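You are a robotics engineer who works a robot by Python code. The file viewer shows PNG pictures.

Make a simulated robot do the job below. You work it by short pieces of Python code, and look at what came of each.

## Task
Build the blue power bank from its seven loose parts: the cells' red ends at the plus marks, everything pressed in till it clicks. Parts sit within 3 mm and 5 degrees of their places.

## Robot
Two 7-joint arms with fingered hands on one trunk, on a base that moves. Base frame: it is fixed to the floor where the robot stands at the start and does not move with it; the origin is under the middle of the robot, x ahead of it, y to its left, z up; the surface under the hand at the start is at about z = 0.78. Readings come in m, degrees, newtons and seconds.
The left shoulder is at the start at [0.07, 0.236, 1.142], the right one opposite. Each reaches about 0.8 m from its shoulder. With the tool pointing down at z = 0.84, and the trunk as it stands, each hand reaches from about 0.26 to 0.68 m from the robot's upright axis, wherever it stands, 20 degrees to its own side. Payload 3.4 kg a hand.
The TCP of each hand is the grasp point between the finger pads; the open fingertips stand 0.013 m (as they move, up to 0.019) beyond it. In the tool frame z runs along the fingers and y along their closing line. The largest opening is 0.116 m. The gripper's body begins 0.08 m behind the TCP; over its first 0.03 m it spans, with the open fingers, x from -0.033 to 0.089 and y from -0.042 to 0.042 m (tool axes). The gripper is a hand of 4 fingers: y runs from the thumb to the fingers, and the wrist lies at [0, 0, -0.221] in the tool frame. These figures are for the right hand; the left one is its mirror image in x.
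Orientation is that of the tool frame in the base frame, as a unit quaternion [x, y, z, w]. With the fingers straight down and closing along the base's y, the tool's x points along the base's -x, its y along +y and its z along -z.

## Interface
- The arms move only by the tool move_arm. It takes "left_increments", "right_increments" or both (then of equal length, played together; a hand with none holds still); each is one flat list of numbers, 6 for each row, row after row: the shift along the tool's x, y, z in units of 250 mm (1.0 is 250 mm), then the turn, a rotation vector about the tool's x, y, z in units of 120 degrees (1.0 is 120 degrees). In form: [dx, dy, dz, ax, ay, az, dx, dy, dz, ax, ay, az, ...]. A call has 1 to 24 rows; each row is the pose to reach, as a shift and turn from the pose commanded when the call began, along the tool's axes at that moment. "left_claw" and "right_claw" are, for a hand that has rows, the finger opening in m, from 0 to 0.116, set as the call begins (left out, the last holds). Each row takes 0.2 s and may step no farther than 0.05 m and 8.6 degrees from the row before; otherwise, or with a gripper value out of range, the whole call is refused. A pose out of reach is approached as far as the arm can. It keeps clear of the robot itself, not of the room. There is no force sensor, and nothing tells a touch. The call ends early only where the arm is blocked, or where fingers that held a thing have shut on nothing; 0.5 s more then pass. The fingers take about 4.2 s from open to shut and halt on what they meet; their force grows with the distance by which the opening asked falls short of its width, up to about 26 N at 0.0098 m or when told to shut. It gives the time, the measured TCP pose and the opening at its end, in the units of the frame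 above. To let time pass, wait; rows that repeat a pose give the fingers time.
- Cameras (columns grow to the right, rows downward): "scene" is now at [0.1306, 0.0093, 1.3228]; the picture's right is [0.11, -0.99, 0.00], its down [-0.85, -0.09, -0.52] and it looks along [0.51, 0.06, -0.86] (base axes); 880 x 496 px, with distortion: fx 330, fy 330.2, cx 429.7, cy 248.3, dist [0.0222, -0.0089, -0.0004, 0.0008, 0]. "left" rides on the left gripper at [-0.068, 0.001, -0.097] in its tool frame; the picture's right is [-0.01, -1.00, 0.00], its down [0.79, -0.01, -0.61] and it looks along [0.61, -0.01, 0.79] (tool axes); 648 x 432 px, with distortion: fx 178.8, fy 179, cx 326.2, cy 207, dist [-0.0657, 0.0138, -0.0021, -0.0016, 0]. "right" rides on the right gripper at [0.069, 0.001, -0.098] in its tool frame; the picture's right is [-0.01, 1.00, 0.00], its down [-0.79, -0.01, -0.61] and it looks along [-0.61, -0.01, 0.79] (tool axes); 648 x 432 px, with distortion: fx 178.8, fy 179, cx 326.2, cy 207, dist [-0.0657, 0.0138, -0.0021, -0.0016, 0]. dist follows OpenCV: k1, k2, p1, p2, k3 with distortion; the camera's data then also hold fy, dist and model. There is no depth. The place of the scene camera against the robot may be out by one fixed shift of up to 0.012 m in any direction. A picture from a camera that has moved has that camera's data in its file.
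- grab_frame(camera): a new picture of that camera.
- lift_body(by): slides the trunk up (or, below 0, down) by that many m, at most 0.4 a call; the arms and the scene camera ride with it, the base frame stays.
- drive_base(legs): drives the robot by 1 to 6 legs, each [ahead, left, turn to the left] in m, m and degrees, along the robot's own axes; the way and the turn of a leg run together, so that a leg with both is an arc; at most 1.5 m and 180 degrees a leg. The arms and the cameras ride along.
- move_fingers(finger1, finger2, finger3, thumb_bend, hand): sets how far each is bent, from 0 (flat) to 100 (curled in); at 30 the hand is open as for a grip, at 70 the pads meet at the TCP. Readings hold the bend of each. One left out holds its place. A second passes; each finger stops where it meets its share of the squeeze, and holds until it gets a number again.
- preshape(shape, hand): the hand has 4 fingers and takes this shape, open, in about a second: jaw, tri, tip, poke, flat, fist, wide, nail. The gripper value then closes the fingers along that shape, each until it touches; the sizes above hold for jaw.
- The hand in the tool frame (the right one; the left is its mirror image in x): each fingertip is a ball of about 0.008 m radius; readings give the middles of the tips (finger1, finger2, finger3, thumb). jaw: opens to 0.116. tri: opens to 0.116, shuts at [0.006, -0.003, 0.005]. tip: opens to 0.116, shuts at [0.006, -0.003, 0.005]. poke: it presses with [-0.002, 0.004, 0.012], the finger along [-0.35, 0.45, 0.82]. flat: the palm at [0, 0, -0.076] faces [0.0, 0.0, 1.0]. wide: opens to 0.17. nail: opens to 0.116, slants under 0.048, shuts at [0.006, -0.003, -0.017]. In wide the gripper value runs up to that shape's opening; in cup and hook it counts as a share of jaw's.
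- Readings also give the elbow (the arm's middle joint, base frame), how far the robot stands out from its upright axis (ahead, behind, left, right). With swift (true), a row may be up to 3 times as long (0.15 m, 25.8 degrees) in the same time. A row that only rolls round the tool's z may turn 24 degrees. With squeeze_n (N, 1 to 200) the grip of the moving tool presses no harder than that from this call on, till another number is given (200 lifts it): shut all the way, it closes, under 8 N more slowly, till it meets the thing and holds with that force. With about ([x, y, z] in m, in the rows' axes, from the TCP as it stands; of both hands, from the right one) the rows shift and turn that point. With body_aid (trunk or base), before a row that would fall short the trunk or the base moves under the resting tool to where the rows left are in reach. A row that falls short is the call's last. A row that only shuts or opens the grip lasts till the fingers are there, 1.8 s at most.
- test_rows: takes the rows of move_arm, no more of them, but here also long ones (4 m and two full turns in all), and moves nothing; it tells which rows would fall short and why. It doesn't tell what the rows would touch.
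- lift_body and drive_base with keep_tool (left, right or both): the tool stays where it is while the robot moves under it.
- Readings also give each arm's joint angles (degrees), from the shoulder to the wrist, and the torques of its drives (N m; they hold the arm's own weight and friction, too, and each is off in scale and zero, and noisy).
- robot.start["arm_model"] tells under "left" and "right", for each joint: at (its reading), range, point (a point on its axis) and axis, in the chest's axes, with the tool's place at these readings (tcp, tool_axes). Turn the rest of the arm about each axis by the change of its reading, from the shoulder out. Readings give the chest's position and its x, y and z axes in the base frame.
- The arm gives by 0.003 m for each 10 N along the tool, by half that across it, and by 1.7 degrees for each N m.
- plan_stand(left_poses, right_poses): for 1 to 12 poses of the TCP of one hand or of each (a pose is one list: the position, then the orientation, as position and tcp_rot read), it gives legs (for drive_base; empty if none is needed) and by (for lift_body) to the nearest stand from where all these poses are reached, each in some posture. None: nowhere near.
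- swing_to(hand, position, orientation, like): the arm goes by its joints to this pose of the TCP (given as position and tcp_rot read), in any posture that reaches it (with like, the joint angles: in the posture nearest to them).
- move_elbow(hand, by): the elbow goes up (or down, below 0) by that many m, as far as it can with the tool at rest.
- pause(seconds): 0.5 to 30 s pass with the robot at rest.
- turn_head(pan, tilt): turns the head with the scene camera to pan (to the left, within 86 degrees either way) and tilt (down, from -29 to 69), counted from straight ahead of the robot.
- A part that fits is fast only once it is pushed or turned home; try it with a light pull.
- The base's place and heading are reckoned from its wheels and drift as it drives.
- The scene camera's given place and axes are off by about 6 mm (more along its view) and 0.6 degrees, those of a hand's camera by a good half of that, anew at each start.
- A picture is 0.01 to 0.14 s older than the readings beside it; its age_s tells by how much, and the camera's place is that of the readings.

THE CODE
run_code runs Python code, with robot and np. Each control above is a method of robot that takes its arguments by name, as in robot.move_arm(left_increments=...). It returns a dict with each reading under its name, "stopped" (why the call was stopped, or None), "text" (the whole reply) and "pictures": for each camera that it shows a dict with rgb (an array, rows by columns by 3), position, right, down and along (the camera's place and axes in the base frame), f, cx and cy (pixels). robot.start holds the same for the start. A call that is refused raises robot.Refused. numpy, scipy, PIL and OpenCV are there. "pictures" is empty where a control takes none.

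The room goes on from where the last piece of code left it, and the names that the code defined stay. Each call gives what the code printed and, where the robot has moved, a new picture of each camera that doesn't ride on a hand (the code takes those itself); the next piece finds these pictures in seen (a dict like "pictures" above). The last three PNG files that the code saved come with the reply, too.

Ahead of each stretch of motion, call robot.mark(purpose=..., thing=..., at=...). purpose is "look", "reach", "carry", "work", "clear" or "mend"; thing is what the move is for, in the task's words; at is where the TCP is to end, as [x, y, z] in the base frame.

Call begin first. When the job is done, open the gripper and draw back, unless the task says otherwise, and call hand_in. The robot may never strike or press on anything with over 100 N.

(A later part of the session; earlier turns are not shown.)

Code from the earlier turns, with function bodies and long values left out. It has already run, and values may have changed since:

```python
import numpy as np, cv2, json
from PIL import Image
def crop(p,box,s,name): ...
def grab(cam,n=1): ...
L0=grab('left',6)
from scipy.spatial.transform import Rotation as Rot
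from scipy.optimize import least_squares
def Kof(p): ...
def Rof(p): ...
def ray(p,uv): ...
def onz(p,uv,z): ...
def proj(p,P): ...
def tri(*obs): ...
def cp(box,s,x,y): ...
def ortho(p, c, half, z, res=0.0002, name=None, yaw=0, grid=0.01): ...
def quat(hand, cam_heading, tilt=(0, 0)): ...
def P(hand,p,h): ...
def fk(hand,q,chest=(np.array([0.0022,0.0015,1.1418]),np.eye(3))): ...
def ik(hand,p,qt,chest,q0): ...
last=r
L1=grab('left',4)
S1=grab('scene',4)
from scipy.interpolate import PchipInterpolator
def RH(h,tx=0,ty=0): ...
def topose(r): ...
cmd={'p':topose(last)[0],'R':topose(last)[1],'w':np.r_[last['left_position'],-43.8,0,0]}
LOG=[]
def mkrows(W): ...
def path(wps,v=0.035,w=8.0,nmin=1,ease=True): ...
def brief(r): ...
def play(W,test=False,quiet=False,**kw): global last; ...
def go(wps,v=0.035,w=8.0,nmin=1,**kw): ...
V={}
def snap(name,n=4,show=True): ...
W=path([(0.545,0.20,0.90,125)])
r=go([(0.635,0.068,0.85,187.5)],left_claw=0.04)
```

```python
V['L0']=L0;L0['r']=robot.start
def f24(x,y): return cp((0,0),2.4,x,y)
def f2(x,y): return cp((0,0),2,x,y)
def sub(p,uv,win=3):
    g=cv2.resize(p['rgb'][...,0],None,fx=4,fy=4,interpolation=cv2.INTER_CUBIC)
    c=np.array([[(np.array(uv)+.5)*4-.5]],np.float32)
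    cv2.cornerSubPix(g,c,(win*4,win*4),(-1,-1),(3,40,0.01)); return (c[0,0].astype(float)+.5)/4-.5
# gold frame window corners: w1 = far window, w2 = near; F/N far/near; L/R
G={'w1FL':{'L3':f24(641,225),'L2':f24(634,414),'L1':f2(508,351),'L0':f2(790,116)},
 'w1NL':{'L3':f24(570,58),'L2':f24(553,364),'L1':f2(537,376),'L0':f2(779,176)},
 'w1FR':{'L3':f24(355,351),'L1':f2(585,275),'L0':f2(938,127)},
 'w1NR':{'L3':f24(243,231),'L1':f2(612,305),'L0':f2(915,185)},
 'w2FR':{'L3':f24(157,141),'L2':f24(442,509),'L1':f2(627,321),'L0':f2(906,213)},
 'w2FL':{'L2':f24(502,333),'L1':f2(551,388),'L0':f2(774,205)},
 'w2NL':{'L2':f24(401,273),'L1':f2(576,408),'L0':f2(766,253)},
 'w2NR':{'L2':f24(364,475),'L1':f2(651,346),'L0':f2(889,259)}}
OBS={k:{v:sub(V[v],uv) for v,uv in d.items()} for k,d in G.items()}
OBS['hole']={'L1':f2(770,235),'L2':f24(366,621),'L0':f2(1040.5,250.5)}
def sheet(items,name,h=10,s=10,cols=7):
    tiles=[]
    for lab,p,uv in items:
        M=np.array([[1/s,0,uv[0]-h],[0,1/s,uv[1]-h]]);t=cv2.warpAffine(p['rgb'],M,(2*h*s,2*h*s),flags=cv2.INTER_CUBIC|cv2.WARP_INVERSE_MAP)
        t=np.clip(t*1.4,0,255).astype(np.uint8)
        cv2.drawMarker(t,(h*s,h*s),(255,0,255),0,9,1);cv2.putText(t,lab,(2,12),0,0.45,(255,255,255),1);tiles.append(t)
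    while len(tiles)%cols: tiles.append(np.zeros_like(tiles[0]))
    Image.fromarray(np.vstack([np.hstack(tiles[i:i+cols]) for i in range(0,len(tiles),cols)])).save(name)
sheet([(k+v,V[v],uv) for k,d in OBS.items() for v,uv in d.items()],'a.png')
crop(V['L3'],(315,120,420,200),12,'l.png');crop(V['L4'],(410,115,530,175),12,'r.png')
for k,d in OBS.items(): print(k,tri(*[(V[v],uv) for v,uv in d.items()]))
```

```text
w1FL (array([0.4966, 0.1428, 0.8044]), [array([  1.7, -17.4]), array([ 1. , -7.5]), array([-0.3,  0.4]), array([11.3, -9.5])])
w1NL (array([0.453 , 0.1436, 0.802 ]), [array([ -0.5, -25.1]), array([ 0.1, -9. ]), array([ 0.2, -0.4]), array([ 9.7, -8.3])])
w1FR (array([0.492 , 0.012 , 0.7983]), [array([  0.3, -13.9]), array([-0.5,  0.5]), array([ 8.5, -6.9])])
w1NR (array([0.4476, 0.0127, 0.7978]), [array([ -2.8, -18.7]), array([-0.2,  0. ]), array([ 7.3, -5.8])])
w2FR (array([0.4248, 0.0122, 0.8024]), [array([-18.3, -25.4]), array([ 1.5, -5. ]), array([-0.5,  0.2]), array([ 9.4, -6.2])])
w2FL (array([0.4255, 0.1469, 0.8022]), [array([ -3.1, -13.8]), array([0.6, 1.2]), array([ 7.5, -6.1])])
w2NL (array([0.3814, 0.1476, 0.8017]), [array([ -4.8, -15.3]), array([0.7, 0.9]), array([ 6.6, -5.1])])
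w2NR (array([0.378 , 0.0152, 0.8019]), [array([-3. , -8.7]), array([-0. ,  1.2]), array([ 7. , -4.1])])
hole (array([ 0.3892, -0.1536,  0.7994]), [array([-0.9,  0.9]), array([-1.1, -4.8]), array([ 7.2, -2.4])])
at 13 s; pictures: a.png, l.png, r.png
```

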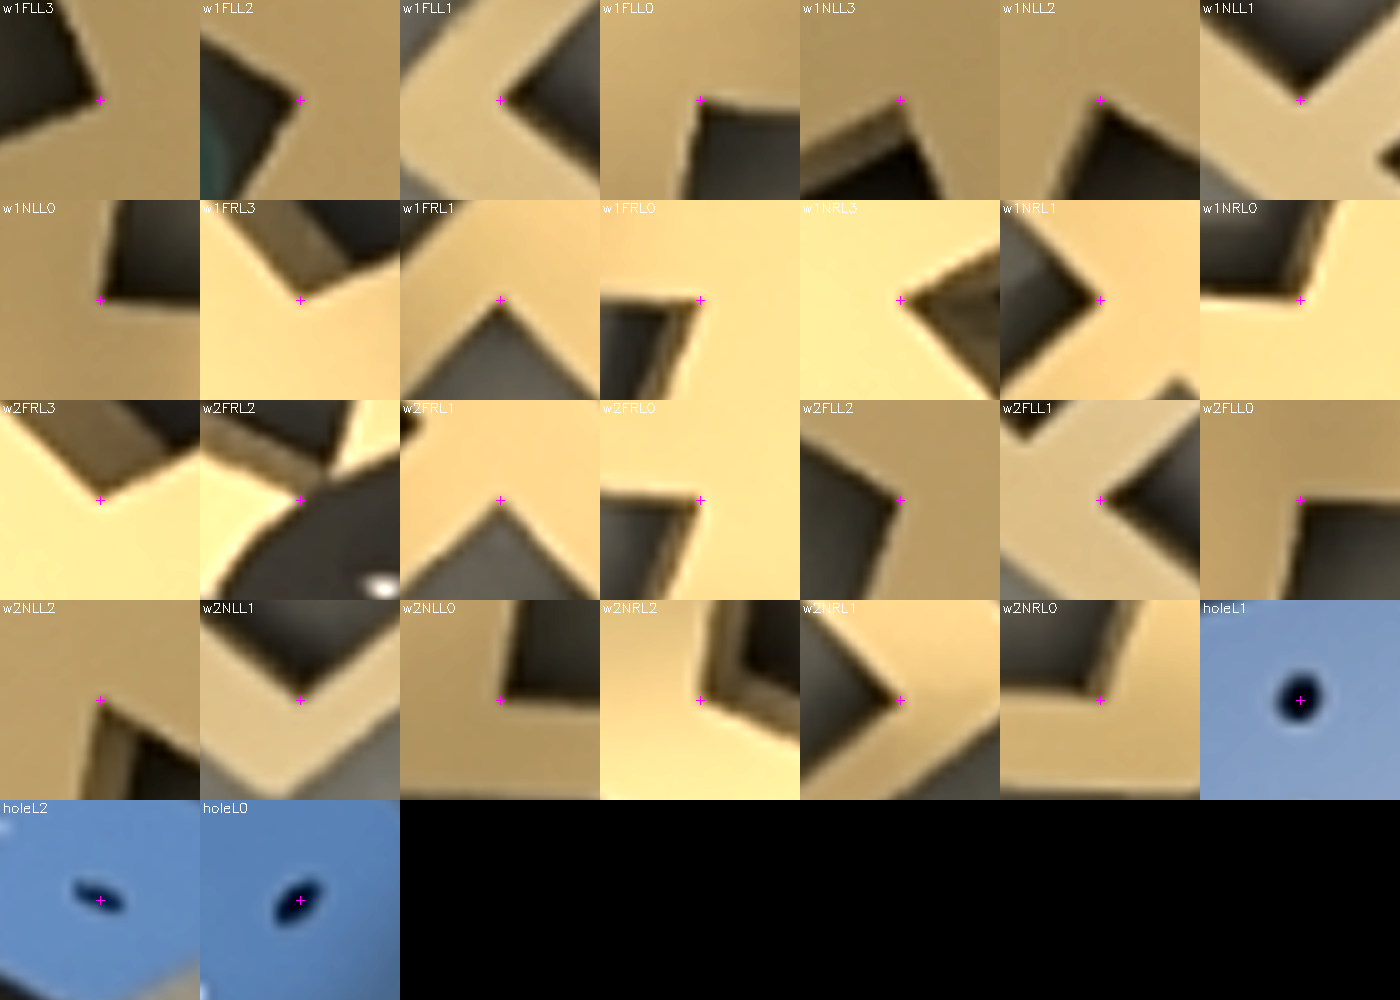

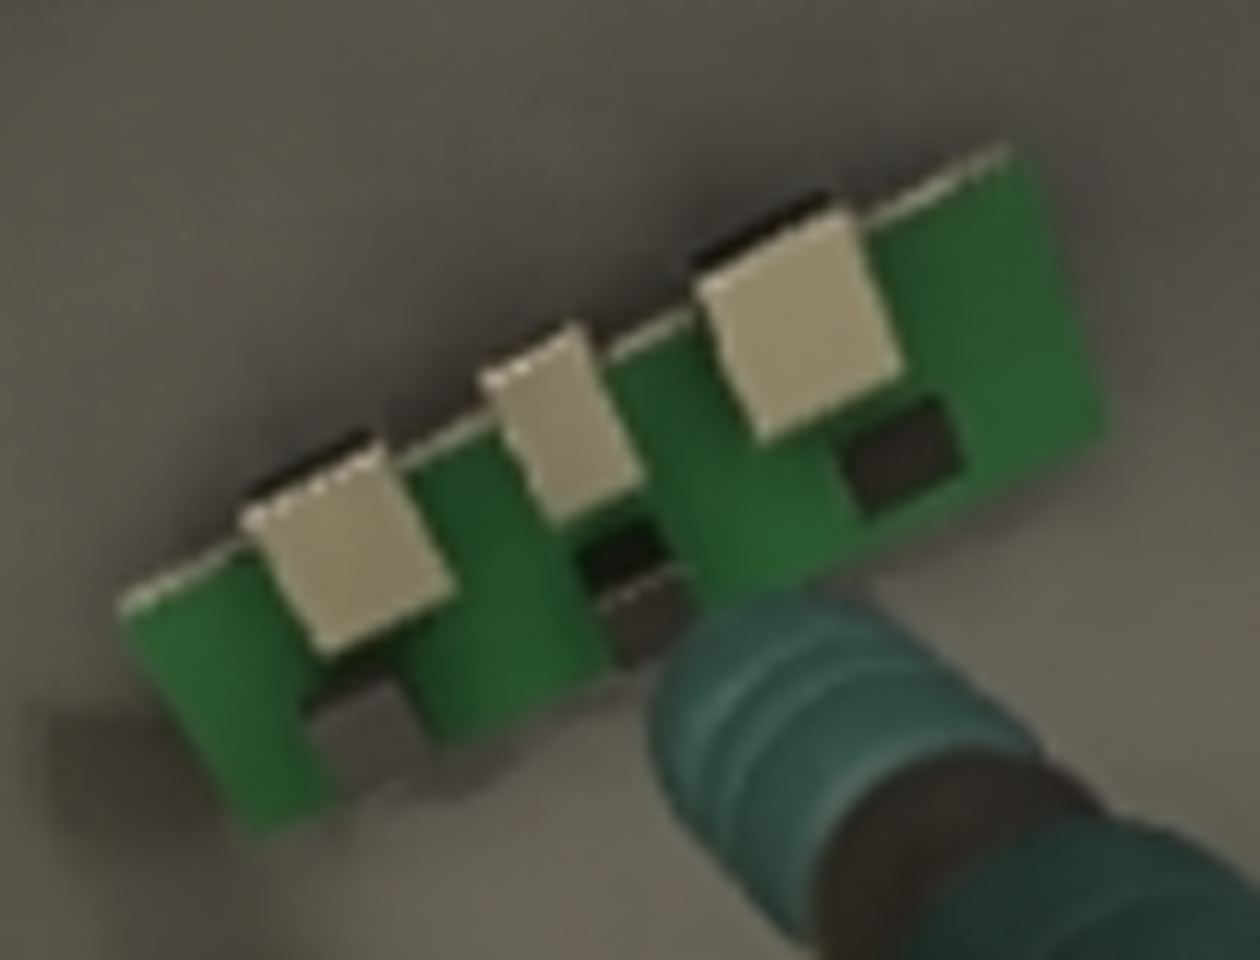

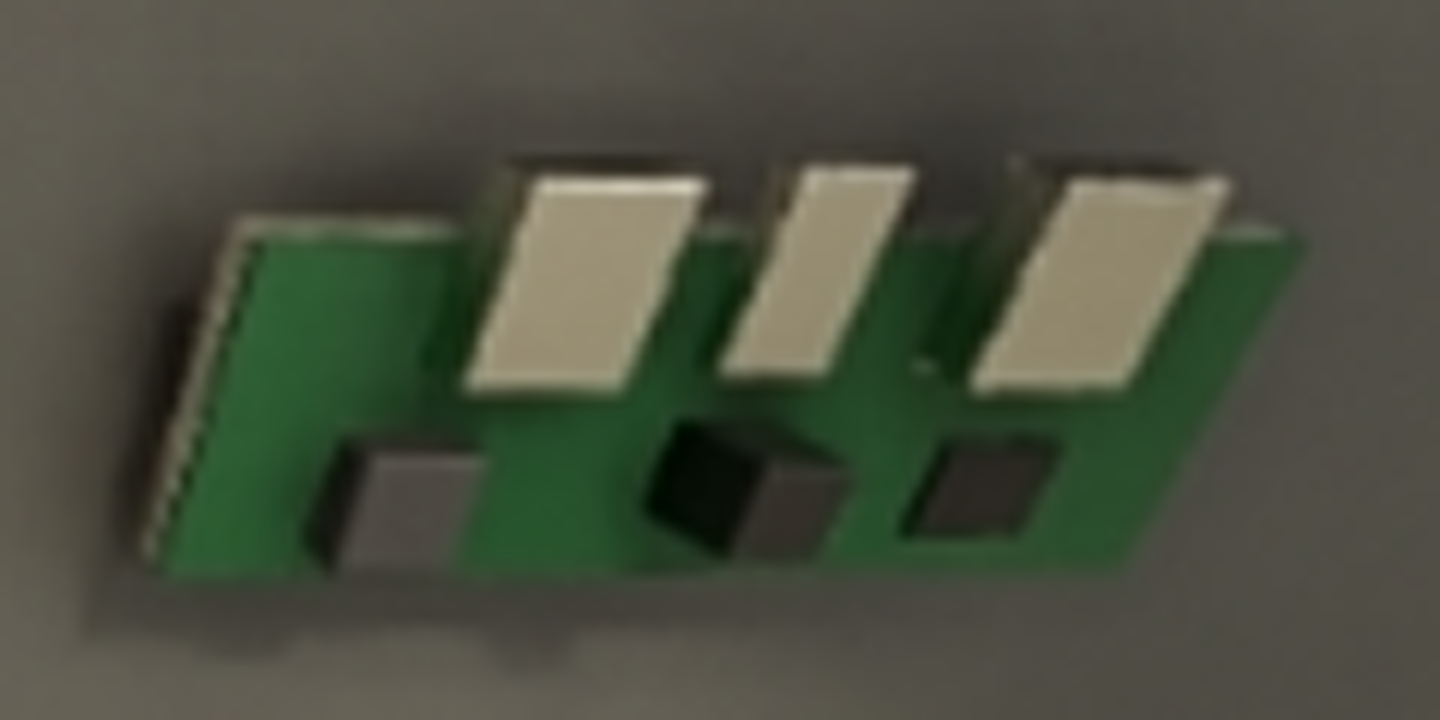

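```python
def add(v,box,s,d,refine=0):
    for k,uv in d.items():
        q=cp(box,s,*uv)
        if refine: q=sub(V[v],q,refine)
        OBS.setdefault(k,{})[v]=q
# ports: pL (larger y), pC, pR; f front (toward robot), b back; l/r side
add('L2',(310,120),12,{'pLfl':(510,333),'pLfr':(432,445),'pLbl':(641,404),'pLbr':(565,513),'pRfl':(308,676),'pRfr':(249,769),'pRbl':(432,732),'pRbr':(373,828),'pCbl':(513,578),'pCbr':(472,650),'Bbl':(857,317),'Bbr':(434,957),'Bfl':(636,190),'Bfr':(236,870)})
add('L3',(315,120),12,{'pLfl':(843,208),'pLfr':(695,283),'pLbl':(907,373),'pLbr':(763,443),'pRfl':(378,446),'pRfr':(241,517),'pRbl':(457,590),'pRbr':(324,658),'pCbl':(645,480),'pCbr':(556,525),'Bbl':(1112,428),'Bbr':(257,843),'Bfl':(1022,152),'Bfr':(122,619)})
add('L4',(410,115),12,{'pLfl':(1234,181),'pLfr':(1074,180),'pLbl':(1126,389),'pLbr':(967,391),'pRfl':(711,178),'pRfr':(537,177),'pRbl':(622,390),'pRbr':(463,389),'pCbl':(826,375),'pCbr':(718,375),'Bbl':(1122,575),'Bbr':(158,578),'Bfl':(1313,240),'Bfr':(257,238)})
def blob(p,uv,h,fn):
    x,y=int(round(uv[0])),int(round(uv[1]));a=p['rgb'][y-h:y+h+1,x-h:x+h+1].astype(float);w=fn(a)
    lo=np.median(np.r_[w[0],w[-1],w[:,0],w[:,-1]]);w=np.clip((w-lo)/(w.max()-lo)*2-.5,0,1)
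    Y,X=np.mgrid[y-h:y+h+1,x-h:x+h+1];return np.array([(w*X).sum(),(w*Y).sum()])/w.sum()
for v in OBS['hole']: OBS['hole'][v]=blob(V[v],OBS['hole'][v],5,lambda a:-a[...,2])
del OBS['w2FR']['L2']
# nominal mount
Ts=[];Rs=[]
for v,p in V.items():
    tp,R=topose(p['r']);Ts.append(R.inv().apply(p['position']-tp));Rs.append((R.inv()*Rot.from_matrix(Rof(p))))
    print(v,Ts[-1],Rs[-1].as_rotvec(degrees=True))
T_nom=np.mean(Ts,0);R_nom=Rot.concatenate(Rs).mean()
CAL=np.zeros(6);ODO=np.zeros(3);DV={}
def cam(p,cal=None,odo=None,dv=None):
    if isinstance(p,str):
        if p=='L0' and odo is None: odo=ODO
        if dv is None: dv=DV.get(p)
        p=V[p]
    cal=CAL if cal is None else cal
    R=Rof(p);pos=p['position']+R@R_nom.inv().apply(cal[:3]/1000);R=R@Rot.from_rotvec(cal[3:6],degrees=True).as_matrix()
    if dv is not None: pos=pos+dv[:3]/1000;R=Rot.from_rotvec(dv[3:],degrees=True).as_matrix()@R
    if odo is not None:
        Z=Rot.from_euler('z',odo[2],degrees=True).as_matrix();pos=Z@pos+np.r_[odo[:2]/1000,0];R=Z@R
    q=dict(p);q.update(position=pos,right=R[:,0],down=R[:,1],along=R[:,2]);return q
def pj(p,P):
    q=(np.atleast_2d(P)-p['position'])@np.array([p['right'],p['down'],p['along']]).T;x=q[:,0]/q[:,2];y=q[:,1]/q[:,2]
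    k1,k2,p1,p2,k3=p['dist'];r2=x*x+y*y;f=1+k1*r2+k2*r2*r2
    return np.c_[p['f']*(x*f+2*p1*x*y+p2*(r2+2*x*x))+p['cx'],p['fy']*(y*f+p1*(r2+2*y*y)+2*p2*x*y)+p['cy']]
def BA(verbose=True):
    global CAL,ODO,DV,PT
    ks=[k for k in OBS if len(OBS[k])>1];vs=sorted({v for k in ks for v in OBS[k]})
    X0=np.array([tri(*[(cam(v),uv) for v,uv in OBS[k].items()])[0] for k in ks])*1000
    idx={v:[i for i,k in enumerate(ks) if v in OBS[k]] for v in vs};U={v:np.array([OBS[ks[i]][v] for i in idx[v]]) for v in vs}
    n=9+6*len(vs)
    def f(x):
        X=x[n:].reshape(-1,3)/1000;res=[x[:3]/3,x[3:6]/0.35,x[6:9]/[10,10,3]]
        for j,v in enumerate(vs):
            dv=x[9+6*j:15+6*j];res+=[dv/[.3,.3,.3,.08,.08,.08],((pj(cam(V[v],x[:6],x[6:9] if v=='L0' else None,dv),X[idx[v]])-U[v])/0.3).ravel()]
        return np.concatenate(res)
    r=least_squares(f,np.r_[CAL,ODO,np.zeros(6*len(vs)),X0.ravel()]);r=least_squares(f,r.x,loss='soft_l1',f_scale=2)
    x=r.x;sd=np.sqrt(np.diag(np.linalg.inv(r.jac.T@r.jac)))
    CAL=x[:6];ODO=x[6:9];DV={v:x[9+6*j:15+6*j] for j,v in enumerate(vs)};PT={k:x[n:].reshape(-1,3)[i]/1000 for i,k in enumerate(ks)}
    print('CAL',CAL,sd[:6],'ODO',ODO,'cost',r.cost)
    for v in vs: print(v,np.round(DV[v],2),'rms',np.sqrt(np.mean((pj(cam(v),np.array([PT[ks[i]] for i in idx[v]]))-U[v])**2)).round(2))
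    if verbose:
        for i,k in enumerate(ks): print(k,PT[k],np.round(sd[n+3*i:n+3*i+3],1),max(np.abs(pj(cam(v),PT[k])[0]-uv).max() for v,uv in OBS[k].items()).round(1))
BA()
```

```text
L1 [-0.0696  0.0004 -0.0979] [-29.0667  29.4592 -86.9552]
L2 [-0.0698  0.0005 -0.0978] [-29.1544  29.5362 -87.1823]
L3 [-0.0666 -0.0011 -0.0965] [-29.1772  29.4574 -87.0114]
L4 [-0.0685  0.0006 -0.0982] [-29.0957  29.3597 -86.9392]
L0 [-0.0694  0.0004 -0.0978] [-29.1121  29.5016 -86.9058]
CAL [-8.6907 -1.0176 -0.1752  0.0368  0.5581 -0.26  ] [0.9626 0.7989 2.9999 0.1927 0.1485 0.1984] ODO [ 1.0331 -4.7355 -1.2619] cost 27.07215407266218
L0 [ 0.   -0.   -0.01 -0.    0.01  0.  ] rms 0.18
L1 [-0.03  0.04  0.06  0.04  0.03  0.  ] rms 0.1
L2 [ 0.24  0.13 -0.34  0.12 -0.07  0.06] rms 0.17
L3 [-0.26 -0.17  0.36 -0.05  0.04 -0.06] rms 0.17
L4 [ 0.04  0.   -0.06 -0.03 -0.01  0.02] rms 0.13
w1FL [0.4983 0.1379 0.7969] [0.6 0.7 3.3] 0.3
w1NL [0.4536 0.1394 0.7971] [0.7 0.8 3.2] 0.1
w1FR [0.4949 0.0026 0.7966] [0.7 0.7 3.2] 0.1
w1NR [0.45   0.004  0.7969] [0.8 0.8 3.2] 0.3
w2FR [0.4259 0.0041 0.7961] [0.8 0.9 3.2] 0.4
w2FL [0.4289 0.1397 0.7969] [0.7 0.9 3.3] 0.2
w2NL [0.3841 0.1409 0.7971] [0.9 1.  3.3] 0.2
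w2NR [0.3809 0.0057 0.7972] [1.  1.  3.2] 0.3
hole [ 0.3923 -0.1657  0.7942] [1.4 1.1 3.3] 0.1
pLfl [0.5667 0.225  0.795 ] [0.7 0.6 3.1] 0.4
pLfr [0.5686 0.2123 0.7952] [0.6 0.6 3.1] 0.4
pLbl [0.5816 0.2277 0.7955] [0.7 0.6 3.1] 0.2
pLbr [0.5838 0.215  0.7952] [0.6 0.6 3.1] 0.3
pRfl [0.5735 0.1847 0.7955] [0.6 0.6 3.1] 0.2
pRfr [0.5757 0.1719 0.7953] [0.5 0.6 3.1] 0.3
pRbl [0.5886 0.1874 0.7951] [0.5 0.6 3.1] 0.1
pRbr [0.5907 0.1746 0.7957] [0.5 0.6 3.1] 0.1
pCbl [0.5852 0.2054 0.7924] [0.6 0.6 3.1] 0.1
pCbr [0.5868 0.1969 0.7923] [0.6 0.6 3.1] 0.3
Bbl [0.596  0.2461 0.7887] [0.7 0.7 3.1] 0.5
Bbr [0.6108 0.1622 0.7894] [0.5 0.6 3.1] 0.2
Bfl [0.5696 0.2415 0.7885] [0.7 0.7 3.1] 0.6
Bfr [0.5845 0.1578 0.7886] [0.5 0.6 3.1] 0.1
at 13 s; pictures: none, as the robot has not moved
```

```python
T_nom=np.array([-0.0695,0.0004,-0.0978])
def toolcam(p,cal=None):
    cal=CAL if cal is None else cal
    R=(R_nom*Rot.from_rotvec(cal[3:6],degrees=True)).as_matrix();q=dict(p);q.update(position=T_nom+cal[:3]/1000,right=R[:,0],down=R[:,1],along=R[:,2]);return q
def tool(p):
    if isinstance(p,str): p=V[p]
    R=Rot.from_matrix(Rof(p))*R_nom.inv();return p['position']-R.apply(T_nom),R
def ballring(c,X,r=0.008,n=40):
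    d=np.array(X)-c['position'];L=np.linalg.norm(d);d/=L;a=np.cross(d,[0,1,0.]);a/=np.linalg.norm(a);b=np.cross(d,a);t=np.linspace(0,2*np.pi,n)
    return np.array(X)-d*r*r/L+r*np.sqrt(1-r*r/L/L)*(np.outer(np.cos(t),a)+np.outer(np.sin(t),b))
def overlay(p,box,s,curves,name,gain=1.3):
    x0,y0,x1,y1=[int(v) for v in box];x0=max(x0,0);y0=max(y0,0);im=np.clip(cv2.resize(p['rgb'][y0:y1,x0:x1],None,fx=s,fy=s,interpolation=cv2.INTER_CUBIC)*gain,0,255).astype(np.uint8)
    for uv,col in curves:
        q=((np.array(uv)-[x0,y0]+.5)*s-.5)*16
        if len(q)==1: cv2.drawMarker(im,tuple(int(v/16) for v in q[0]),col,0,9,1)
        else: cv2.polylines(im,[np.clip(q,-1e6,1e6).astype(np.int32)],False,col,1,cv2.LINE_AA,4)
    if name: Image.fromarray(im).save(name)
    return im
for v,box,nm in (('L4',(260,155,390,250),'a.png'),('L3',(240,155,410,250),'l.png')):
    cs=[]
    for cal,col in ((np.zeros(6),(255,255,0)),(CAL,(255,0,255))):
        c=toolcam(V[v],cal)
        for t in V[v]['r']['left_fingertips']: cs.append((pj(c,ballring(c,t)),col))
    overlay(V[v],box,9,cs,nm)
```

```text
at 13 s; pictures: a.png, l.png
```

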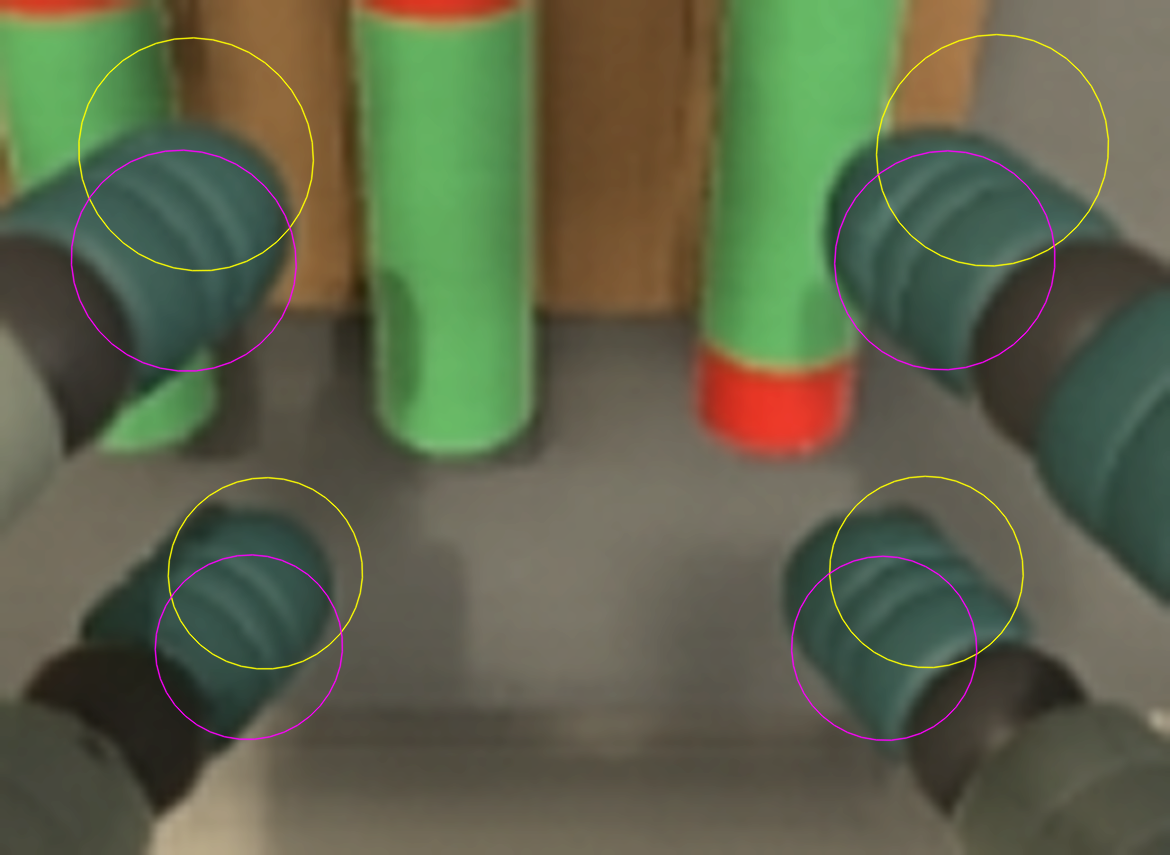

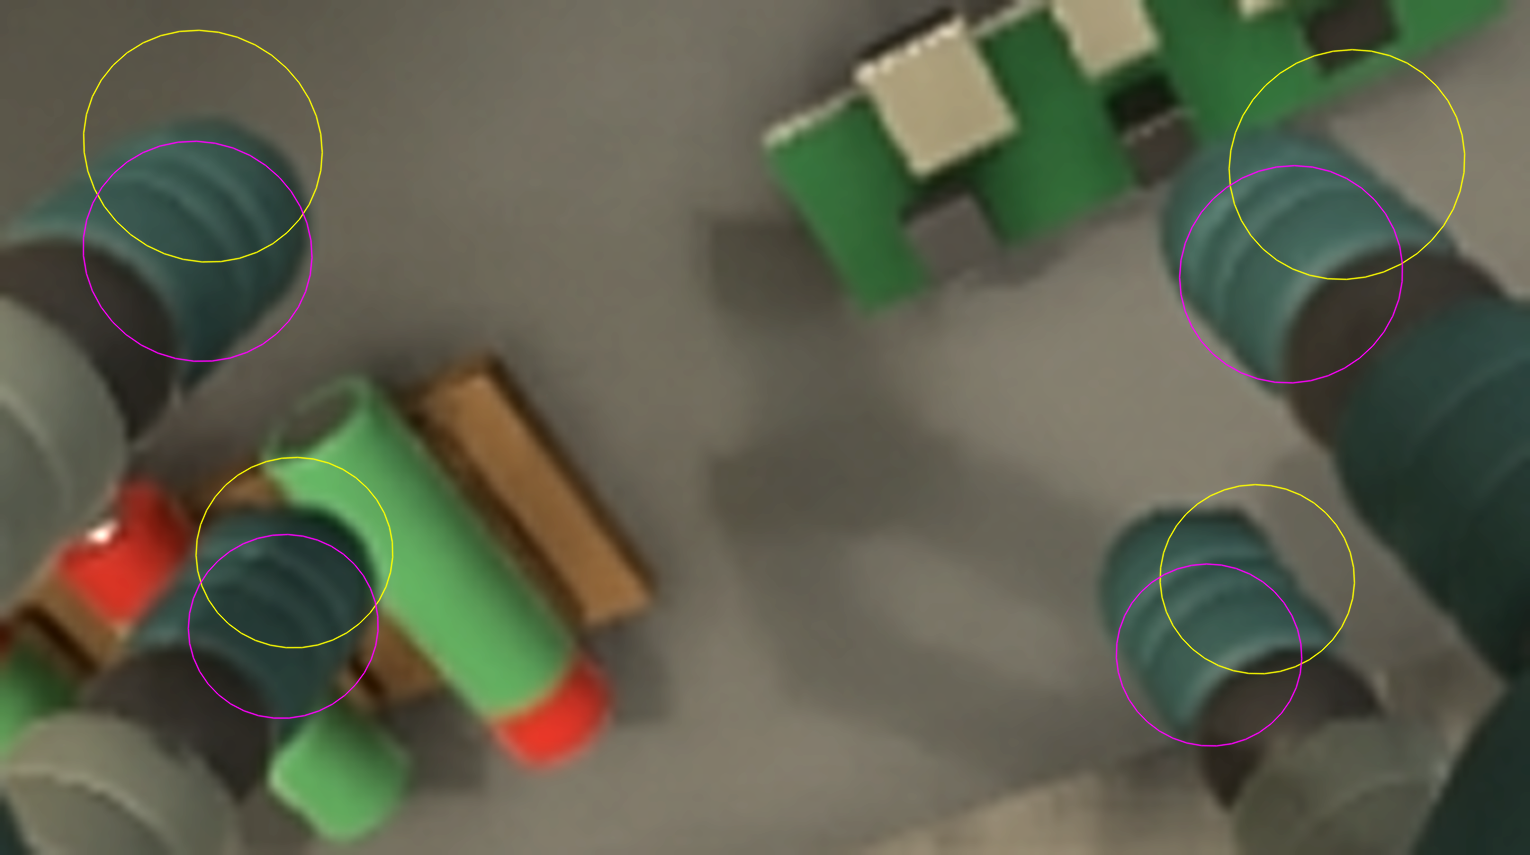

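```python
for v in V: print(v,V[v]['r']['left_fingertips'],V[v]['r']['left_width'])
from scipy.ndimage import map_coordinates
TIPO=[]
for v,box,w,tops,inn in (('L4',(260,155),0.040,(125,128,508,507),(290,826,332,784)),('L3',(240,155),0.065,(118,127,505,508),(309,1162,372,1099))):
    for (sx,sy),t,i in zip(((-1,1),(-1,-1),(1,1),(1,-1)),tops,inn):
        q=cp(box,9,i,t);TIPO.append((np.array([sx*0.019,sy*(w/2+0.008),0.005]),sy,q))
def tipres(cal):
    c=toolcam(V['L4'],cal);res=[]
    for X,sy,q in TIPO:
        uv=pj(c,ballring(c,X,n=120));res+=[(uv[:,0].max() if sy>0 else uv[:,0].min())-q[0],uv[:,1].min()-q[1]]
    return np.array(res)
print(tipres(CAL))
r=least_squares(lambda x:tipres(np.r_[x,CAL[3:]]),CAL[:3]);print(r.x,r.fun)
```

```text
L1 [[-0.019, 0.0658, 0.0056], [0.0191, 0.0656, 0.0049], [0.0188, -0.0666, 0.0051], [-0.019, -0.0653, 0.0054]] 0.116
L2 [[-0.0191, 0.0525, 0.0052], [0.0192, 0.0528, 0.0049], [0.0187, -0.0528, 0.005], [-0.0187, -0.0534, 0.0047]] 0.0902
L3 [[-0.0191, 0.0403, 0.0053], [0.0181, 0.0403, 0.0053], [0.0196, -0.0409, 0.0044], [-0.0186, -0.0402, 0.005]] 0.065
L4 [[-0.0188, 0.028, 0.0047], [0.0192, 0.0275, 0.0041], [0.0185, -0.0278, 0.004], [-0.0193, -0.0277, 0.0054]] 0.0411
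L0 [[-0.019, 0.0658, 0.0056], [0.0191, 0.0656, 0.0049], [0.0188, -0.0666, 0.0051], [-0.019, -0.0653, 0.0054]] 0.116
[ 0.6765  2.259   1.3857  3.1914  0.598   4.2208  0.8625  5.0893 -0.091   2.8707  2.4444  3.6963  0.4695  4.344   1.3638  5.1056]
[-8.4027 -1.804  -4.9041] [ 0.4924 -1.2796 -0.5603 -0.3688  0.3124  0.1729 -0.6374  1.0525  0.2716 -0.6561 -0.0039  0.1381  0.5643  0.3066 -0.4893  1.0837]
at 13 s; pictures: none, as the robot has not moved
```

```python
import inspect
def BA(verbose=True,extra=None):
    global CAL,ODO,DV,PT
    ks=[k for k in OBS if len(OBS[k])>1];vs=sorted({v for k in ks for v in OBS[k]})
    X0=np.array([tri(*[(cam(v),uv) for v,uv in OBS[k].items()])[0] for k in ks])*1000
    idx={v:[i for i,k in enumerate(ks) if v in OBS[k]] for v in vs};U={v:np.array([OBS[ks[i]][v] for i in idx[v]]) for v in vs}
    n=9+6*len(vs);memo={}
    def f(x):
        key=x[:6].tobytes()
        if key not in memo: memo[key]=tipres(x[:6])/1.2
        X=x[n:].reshape(-1,3)/1000;res=[x[:3]/4,x[3:6]/0.35,x[6:9]/[10,10,3],memo[key]]
        for j,v in enumerate(vs):
            dv=x[9+6*j:15+6*j];res+=[dv/[.3,.3,.3,.08,.08,.08],((pj(cam(V[v],x[:6],x[6:9] if v=='L0' else None,dv),X[idx[v]])-U[v])/0.3).ravel()]
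        return np.concatenate(res)
    r=least_squares(f,np.r_[CAL,ODO,np.zeros(6*len(vs)),X0.ravel()]);r=least_squares(f,r.x,loss='soft_l1',f_scale=2,max_nfev=8)
    x=r.x;sd=np.sqrt(np.diag(np.linalg.inv(r.jac.T@r.jac)))
    CAL=x[:6];ODO=x[6:9];DV={v:x[9+6*j:15+6*j] for j,v in enumerate(vs)};PT={k:x[n:].reshape(-1,3)[i]/1000 for i,k in enumerate(ks)}
    print('CAL',CAL,sd[:6],'ODO',ODO,'cost',r.cost)
    for v in vs: print(v,np.round(DV[v],2),'rms',np.sqrt(np.mean((pj(cam(v),np.array([PT[ks[i]] for i in idx[v]]))-U[v])**2)).round(2))
    if verbose:
        for i,k in enumerate(ks):
            if verbose is True or k.startswith(verbose): print(k,PT[k],np.round(sd[n+3*i:n+3*i+3],1),max(np.abs(pj(cam(v),PT[k])[0]-uv).max() for v,uv in OBS[k].items()).round(1))
OBS['tabFR']={'L1':f2(928,310),'L0':f2(1013,394)}
OBS['btn']={'L2':blob(V['L2'],f24(710,705),6,lambda a:a[...,0]-a[...,2]),'L4':blob(V['L4'],f24(353,467),12,lambda a:a[...,0]-a[...,2])}
OBS['post']={'L1':f2(281,429),'L4':f24(1484,549)}
BA(('B','tab','btn','hole','post'))
def chan(p,k):
    key='ch_'+k
    if key not in p:
        a=p['rgb'].astype(float);R,G,B=a[...,0],a[...,1],a[...,2]
        p[key]={'g':G-R,'r':R-G,'b':B-R,'l':(R*.3+G*.59+B*.11),'o':R-B,'B':B,'G':G}[k]
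    return p[key]
def fingermask(p):
    a=p['rgb'].astype(float);R,G,B=a[...,0],a[...,1],a[...,2]
    m=(G>R+10)&(B>R+6)&(B>G*0.86)&(B<G*1.1)
    m=cv2.morphologyEx(m.astype(np.uint8),cv2.MORPH_OPEN,np.ones((5,5),np.uint8))
    return cv2.dilate(m,np.ones((7,7),np.uint8))>0
def edgefit(model,x0,cams,sig=None,rng=(4,2.5,1.5),thr=3,show=None,s=8,pad=15,quiet=False):
    # model(x,c) -> list of (points Nx3, inward 3d direction(s), channel, sign): channel*sign rises toward inward
    x=np.array(x0,float);x00=x.copy();sig=np.full(len(x),1e3) if sig is None else np.array(sig,float)
    fm=[fingermask(c) for c in cams]
    for g in rng:
        data=[]
        for c,m in zip(cams,fm):
            T=[];N=[];OK=[]
            for Pp,inn,k,sg in model(x,c):
                uv=pj(c,Pp);t=np.gradient(uv,axis=0);nn=np.c_[-t[:,1],t[:,0]];nn/=np.linalg.norm(nn,axis=1)[:,None]+1e-12
                nn*=np.sign(((pj(c,Pp+1e-4*np.array(inn))-uv)*nn).sum(1))[:,None]
                d=np.arange(-g-.5,g+.501,0.1);Q=uv[:,None]+d[None,:,None]*nn[:,None]
                I=map_coordinates(chan(c,k),[Q[...,1],Q[...,0]],order=3,mode='nearest');Gd=(I[:,10:]-I[:,:-10]);Gd=np.abs(Gd) if sg==0 else Gd*sg
                j=Gd.argmax(1);ok=(Gd.max(1)>thr)&(j>0)&(j<Gd.shape[1]-1)&(uv[:,0]>3)&(uv[:,1]>3)&(uv[:,0]<m.shape[1]-4)&(uv[:,1]<m.shape[0]-4)
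                ui=np.clip(uv.round().astype(int),0,[m.shape[1]-1,m.shape[0]-1]);ok&=~m[ui[:,1],ui[:,0]]
                if 'mask' in c: ok&=~c['mask'][ui[:,1],ui[:,0]]
                T.append(uv+nn*(d[j]+.5)[:,None]);N.append(nn);OK.append(ok)
            data.append((np.vstack(T),np.vstack(N),np.concatenate(OK)))
        def f(x):
            return np.concatenate([(((pj(c,np.vstack([e[0] for e in model(x,c)]))-T)*N).sum(1)[ok])/0.4 for c,(T,N,ok) in zip(cams,data)]+[(x-x00)/sig/5]*25)
        r=least_squares(f,x,loss='cauchy',f_scale=1.0 if g<3 else 2.5,x_scale='jac');x=r.x
    sd=np.sqrt(np.diag(np.linalg.pinv(r.jac.T@r.jac)))
    if not quiet: print('fit',np.round(x,2),'sd',np.round(sd,2),'n',[int(d[2].sum()) for d in data],'med',np.round(np.median(np.abs(r.fun[:-25*len(x)]))*.4,2))
    if show: draw(model,x,cams,show,pad)
    return x
def draw(model,x,cams,name,pad=15,H=None):
    ims=[];H=H or (900 if len(cams)==1 else 700)
    for c in cams:
        cs=[(pj(c,e[0]),(255,0,255)) for e in model(x,c)];al=np.vstack([a for a,_ in cs]);lo=np.clip(al.min(0)-pad,0,None).astype(int);hi=np.minimum(al.max(0)+pad,c['rgb'].shape[1::-1]).astype(int)
        s=max(1,int(H/max(hi-lo)));im=overlay(c,(*lo,*hi),s,cs,None)[:H,:H];t=np.zeros((H,H,3),np.uint8);t[:im.shape[0],:im.shape[1]]=im;ims.append(t)
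    if len(ims)>1 and len(ims)%2: ims.append(ims[0]*0)
    Image.fromarray(ims[0] if len(ims)==1 else np.vstack([np.hstack(ims[i:i+2]) for i in range(0,len(ims),2)])).save(name)
def celledges(C,a,c,r=9.1,L=65,red=13):
    # C centre (m), a unit toward the red end
    r/=1000;L/=1000;red/=1000
    d=c['position']-C;al=d@a;d=d-al*a;D=np.linalg.norm(d);d/=D;b=np.cross(a,d);th=np.arccos(r/D);E=[]
    for sg in(-1,1):
        n=d*np.cos(th)+sg*b*np.sin(th)
        E.append((C+r*n+np.outer(np.linspace(-L/2+.004,L/2-red-.003,14),a),-n,'G',1))
    t=np.linspace(-.9,.9,9);N=np.outer(np.cos(t),d)+np.outer(np.sin(t),b)
    E.append((C+a*(L/2-red)+r*N,-a,'G',1))
    E.append((C-a*L/2+r*N*(1 if al>-L/2 else -1),a,'G' if al>-L/2 else 'g',1))
    E.append((C+a*L/2+r*N*(1 if al<L/2 else -1),-a,'r',1))
    return E
def hv(h,p=0): return np.array([np.cos(np.radians(h))*np.cos(np.radians(p)),np.sin(np.radians(h))*np.cos(np.radians(p)),np.sin(np.radians(p))])
def rackcell(x,i): return np.array(x[:3])/1000+hv(x[3]+90)*(1-i)*x[4]/1000
def rack(x,c):
    E=[]
    for i in c.get('cells',range(4)): E+=celledges(rackcell(x,i),hv(x[3])*(1,-1,-1,1)[i],c,x[5],x[6],x[7])
    return E
X=tri((cam('L4'),f24(743,415)),(cam('L2'),f24(768,595)),(cam('L1'),f2(434,203)));print(X)
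cs=[cam('L4'),cam('L2'),cam('L1'),dict(cam('L3'),cells=[0])]
RK=edgefit(rack,[*(X[0]*1000),9.5,38,9.1,65,13],cs,show='a.png')
```

```text
CAL [-8.9691 -1.9458 -5.0402 -0.1046  0.4269 -0.1145] [0.6728 0.4741 0.8394 0.1576 0.1263 0.1631] ODO [ 2.5165 -1.7076 -1.3769] cost 37.3884586378058
L0 [ 0.   -0.    0.08 -0.08  0.05  0.  ] rms 0.31
L1 [ 0.02  0.07 -0.03  0.09 -0.04  0.03] rms 0.15
L2 [ 0.2   0.19 -0.36  0.19 -0.06  0.04] rms 0.16
L3 [-0.24 -0.23  0.41 -0.06  0.04 -0.07] rms 0.17
L4 [ 0.02 -0.03 -0.09 -0.05 -0.01  0.01] rms 0.12
hole [ 0.3913 -0.1651  0.7991] [1.2 1.1 1.4] 0.2
Bbl [0.5966 0.2464 0.7939] [0.6 0.6 1.1] 0.5
Bbr [0.611  0.1626 0.7948] [0.5 0.5 1.1] 0.2
Bfl [0.5702 0.2418 0.7937] [0.6 0.6 1.1] 0.6
Bfr [0.5847 0.1582 0.794 ] [0.4 0.5 1. ] 0.1
tabFR [ 0.1935 -0.2646  0.7929] [2.3 1.9 2.2] 1.2
btn [ 0.6945 -0.1311  0.7894] [3.  4.  3.4] 0.0
post [0.6748 0.552  0.7684] [ 2.9 10.4  5.1] 0.1
(array([0.6386, 0.0559, 0.7967]), [array([0.9, 1.6]), array([-0.4, -0.1]), array([ 0.6, -0.1])])
fit [636.79  55.29 798.31   7.4   37.54   9.2   61.27  10.45] sd [0.09 0.07 0.16 0.08 0.05 0.06 0.22 0.15] n [156, 181, 199, 40] med 0.35
at 13 s; pictures: a.png
```

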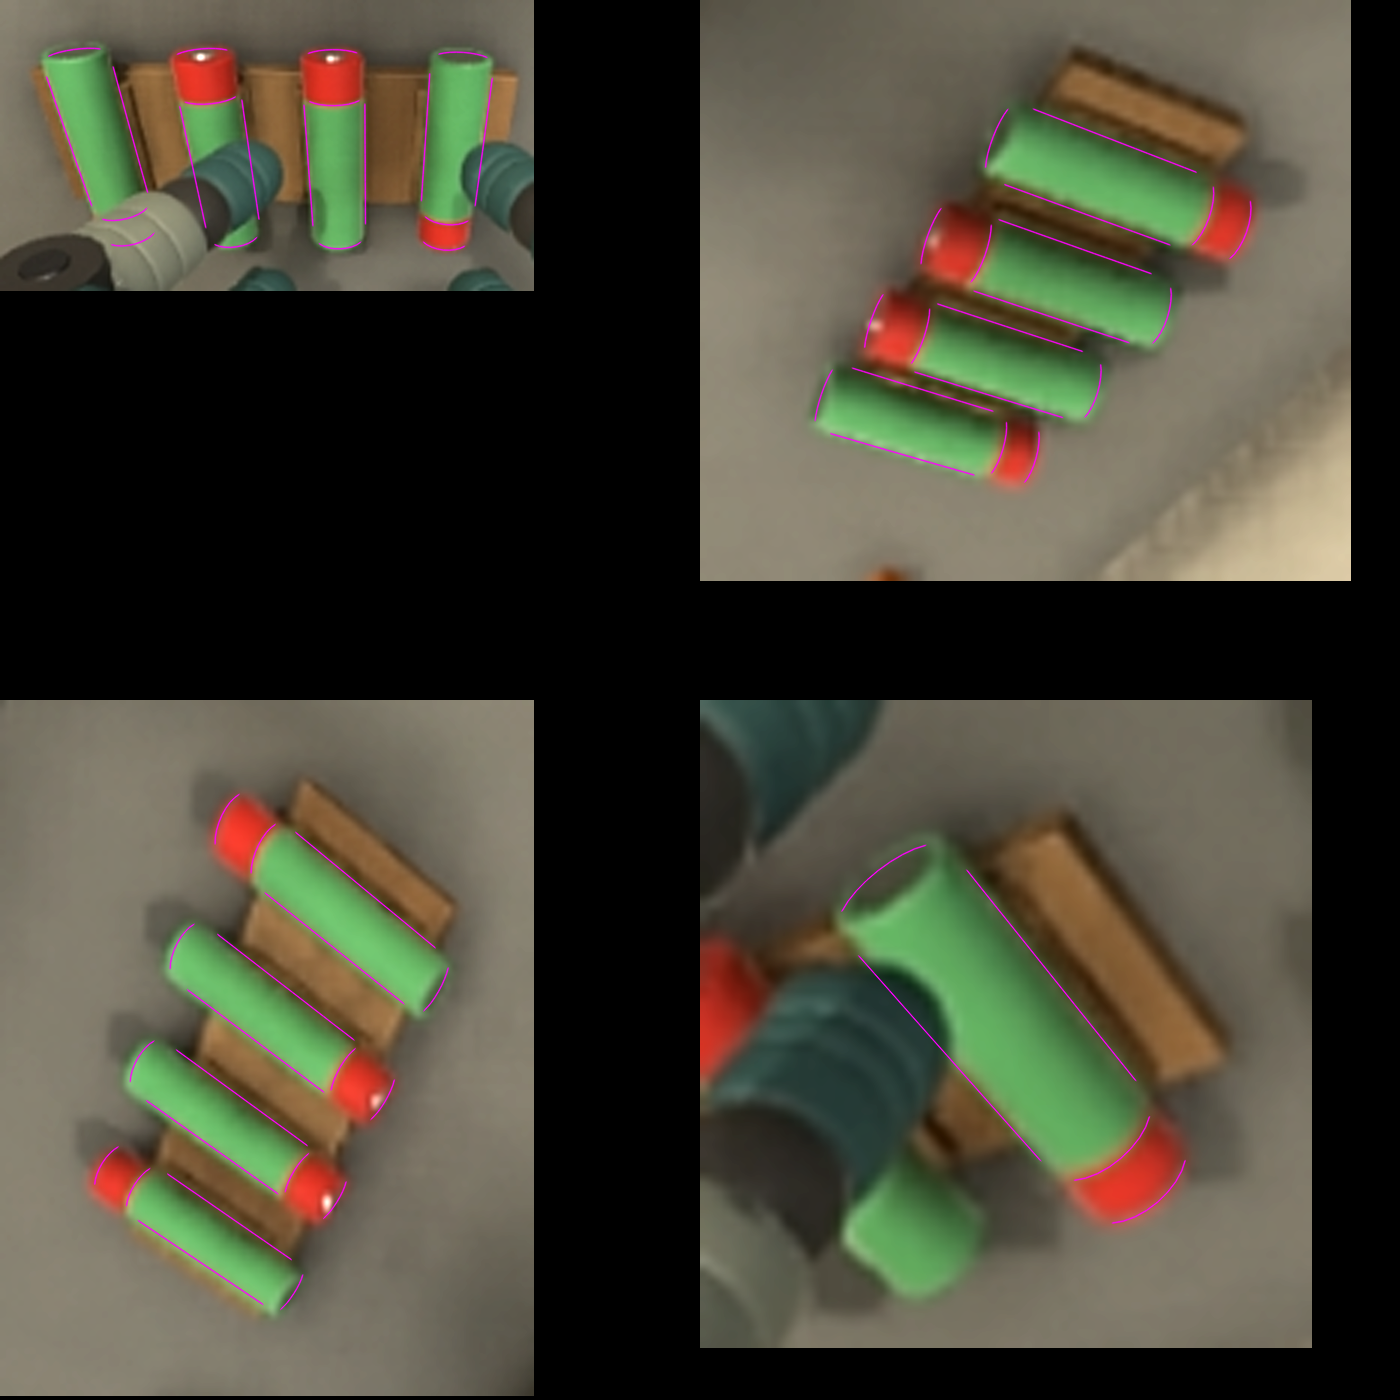

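```python
def planeview(c,O,U,Vv,hu,hv_,res=0.0002,name=None,grid=0.01):
    # picture right = U, down = Vv
    a=np.arange(-hu,hu,res);b=np.arange(-hv_,hv_,res);B,A=np.meshgrid(b,a,indexing='ij')
    Pp=np.array(O)+A[...,None]*np.array(U)+B[...,None]*np.array(Vv);uv=pj(c,Pp.reshape(-1,3)).reshape(*A.shape,2).astype(np.float32)
    im=np.clip(cv2.remap(c['rgb'],uv[...,0],uv[...,1],cv2.INTER_CUBIC)*1.4,0,255).astype(np.uint8);ov=im.copy()
    if grid:
        for g in np.arange(-int(hv_/grid),int(hv_/grid)+1):
            r=int(round((hv_+g*grid)/res));cv2.line(ov,(0,r),(im.shape[1],r),(255,255,0),1)
            for I in(im,ov):cv2.putText(I,'%d'%round(g*grid*1000),(2,r-2),0,0.4,(255,255,0),1)
        for g in np.arange(-int(hu/grid),int(hu/grid)+1):
            r=int(round((hu+g*grid)/res));cv2.line(ov,(r,0),(r,im.shape[0]),(255,255,0),1)
            for I in(im,ov):cv2.putText(I,'%d'%round(g*grid*1000),(r+2,12),0,0.4,(255,255,0),1)
    im=cv2.addWeighted(im,.75,ov,.25,0)
    if name: Image.fromarray(im).save(name)
    return im
planeview(toolcam(V['L4']),(-0.019,0,-0.02),(0,-1,0),(0,0,1),0.07,0.045,0.0001,'a.png')
planeview(toolcam(V['L3']),(-0.019,0,-0.02),(0,-1,0),(0,0,1),0.07,0.045,0.0001,'l.png')
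crop(grab('scene',3),(405,140,515,240),10,'r.png')
```

```text
at 13 s; pictures: a.png, l.png, r.png
```

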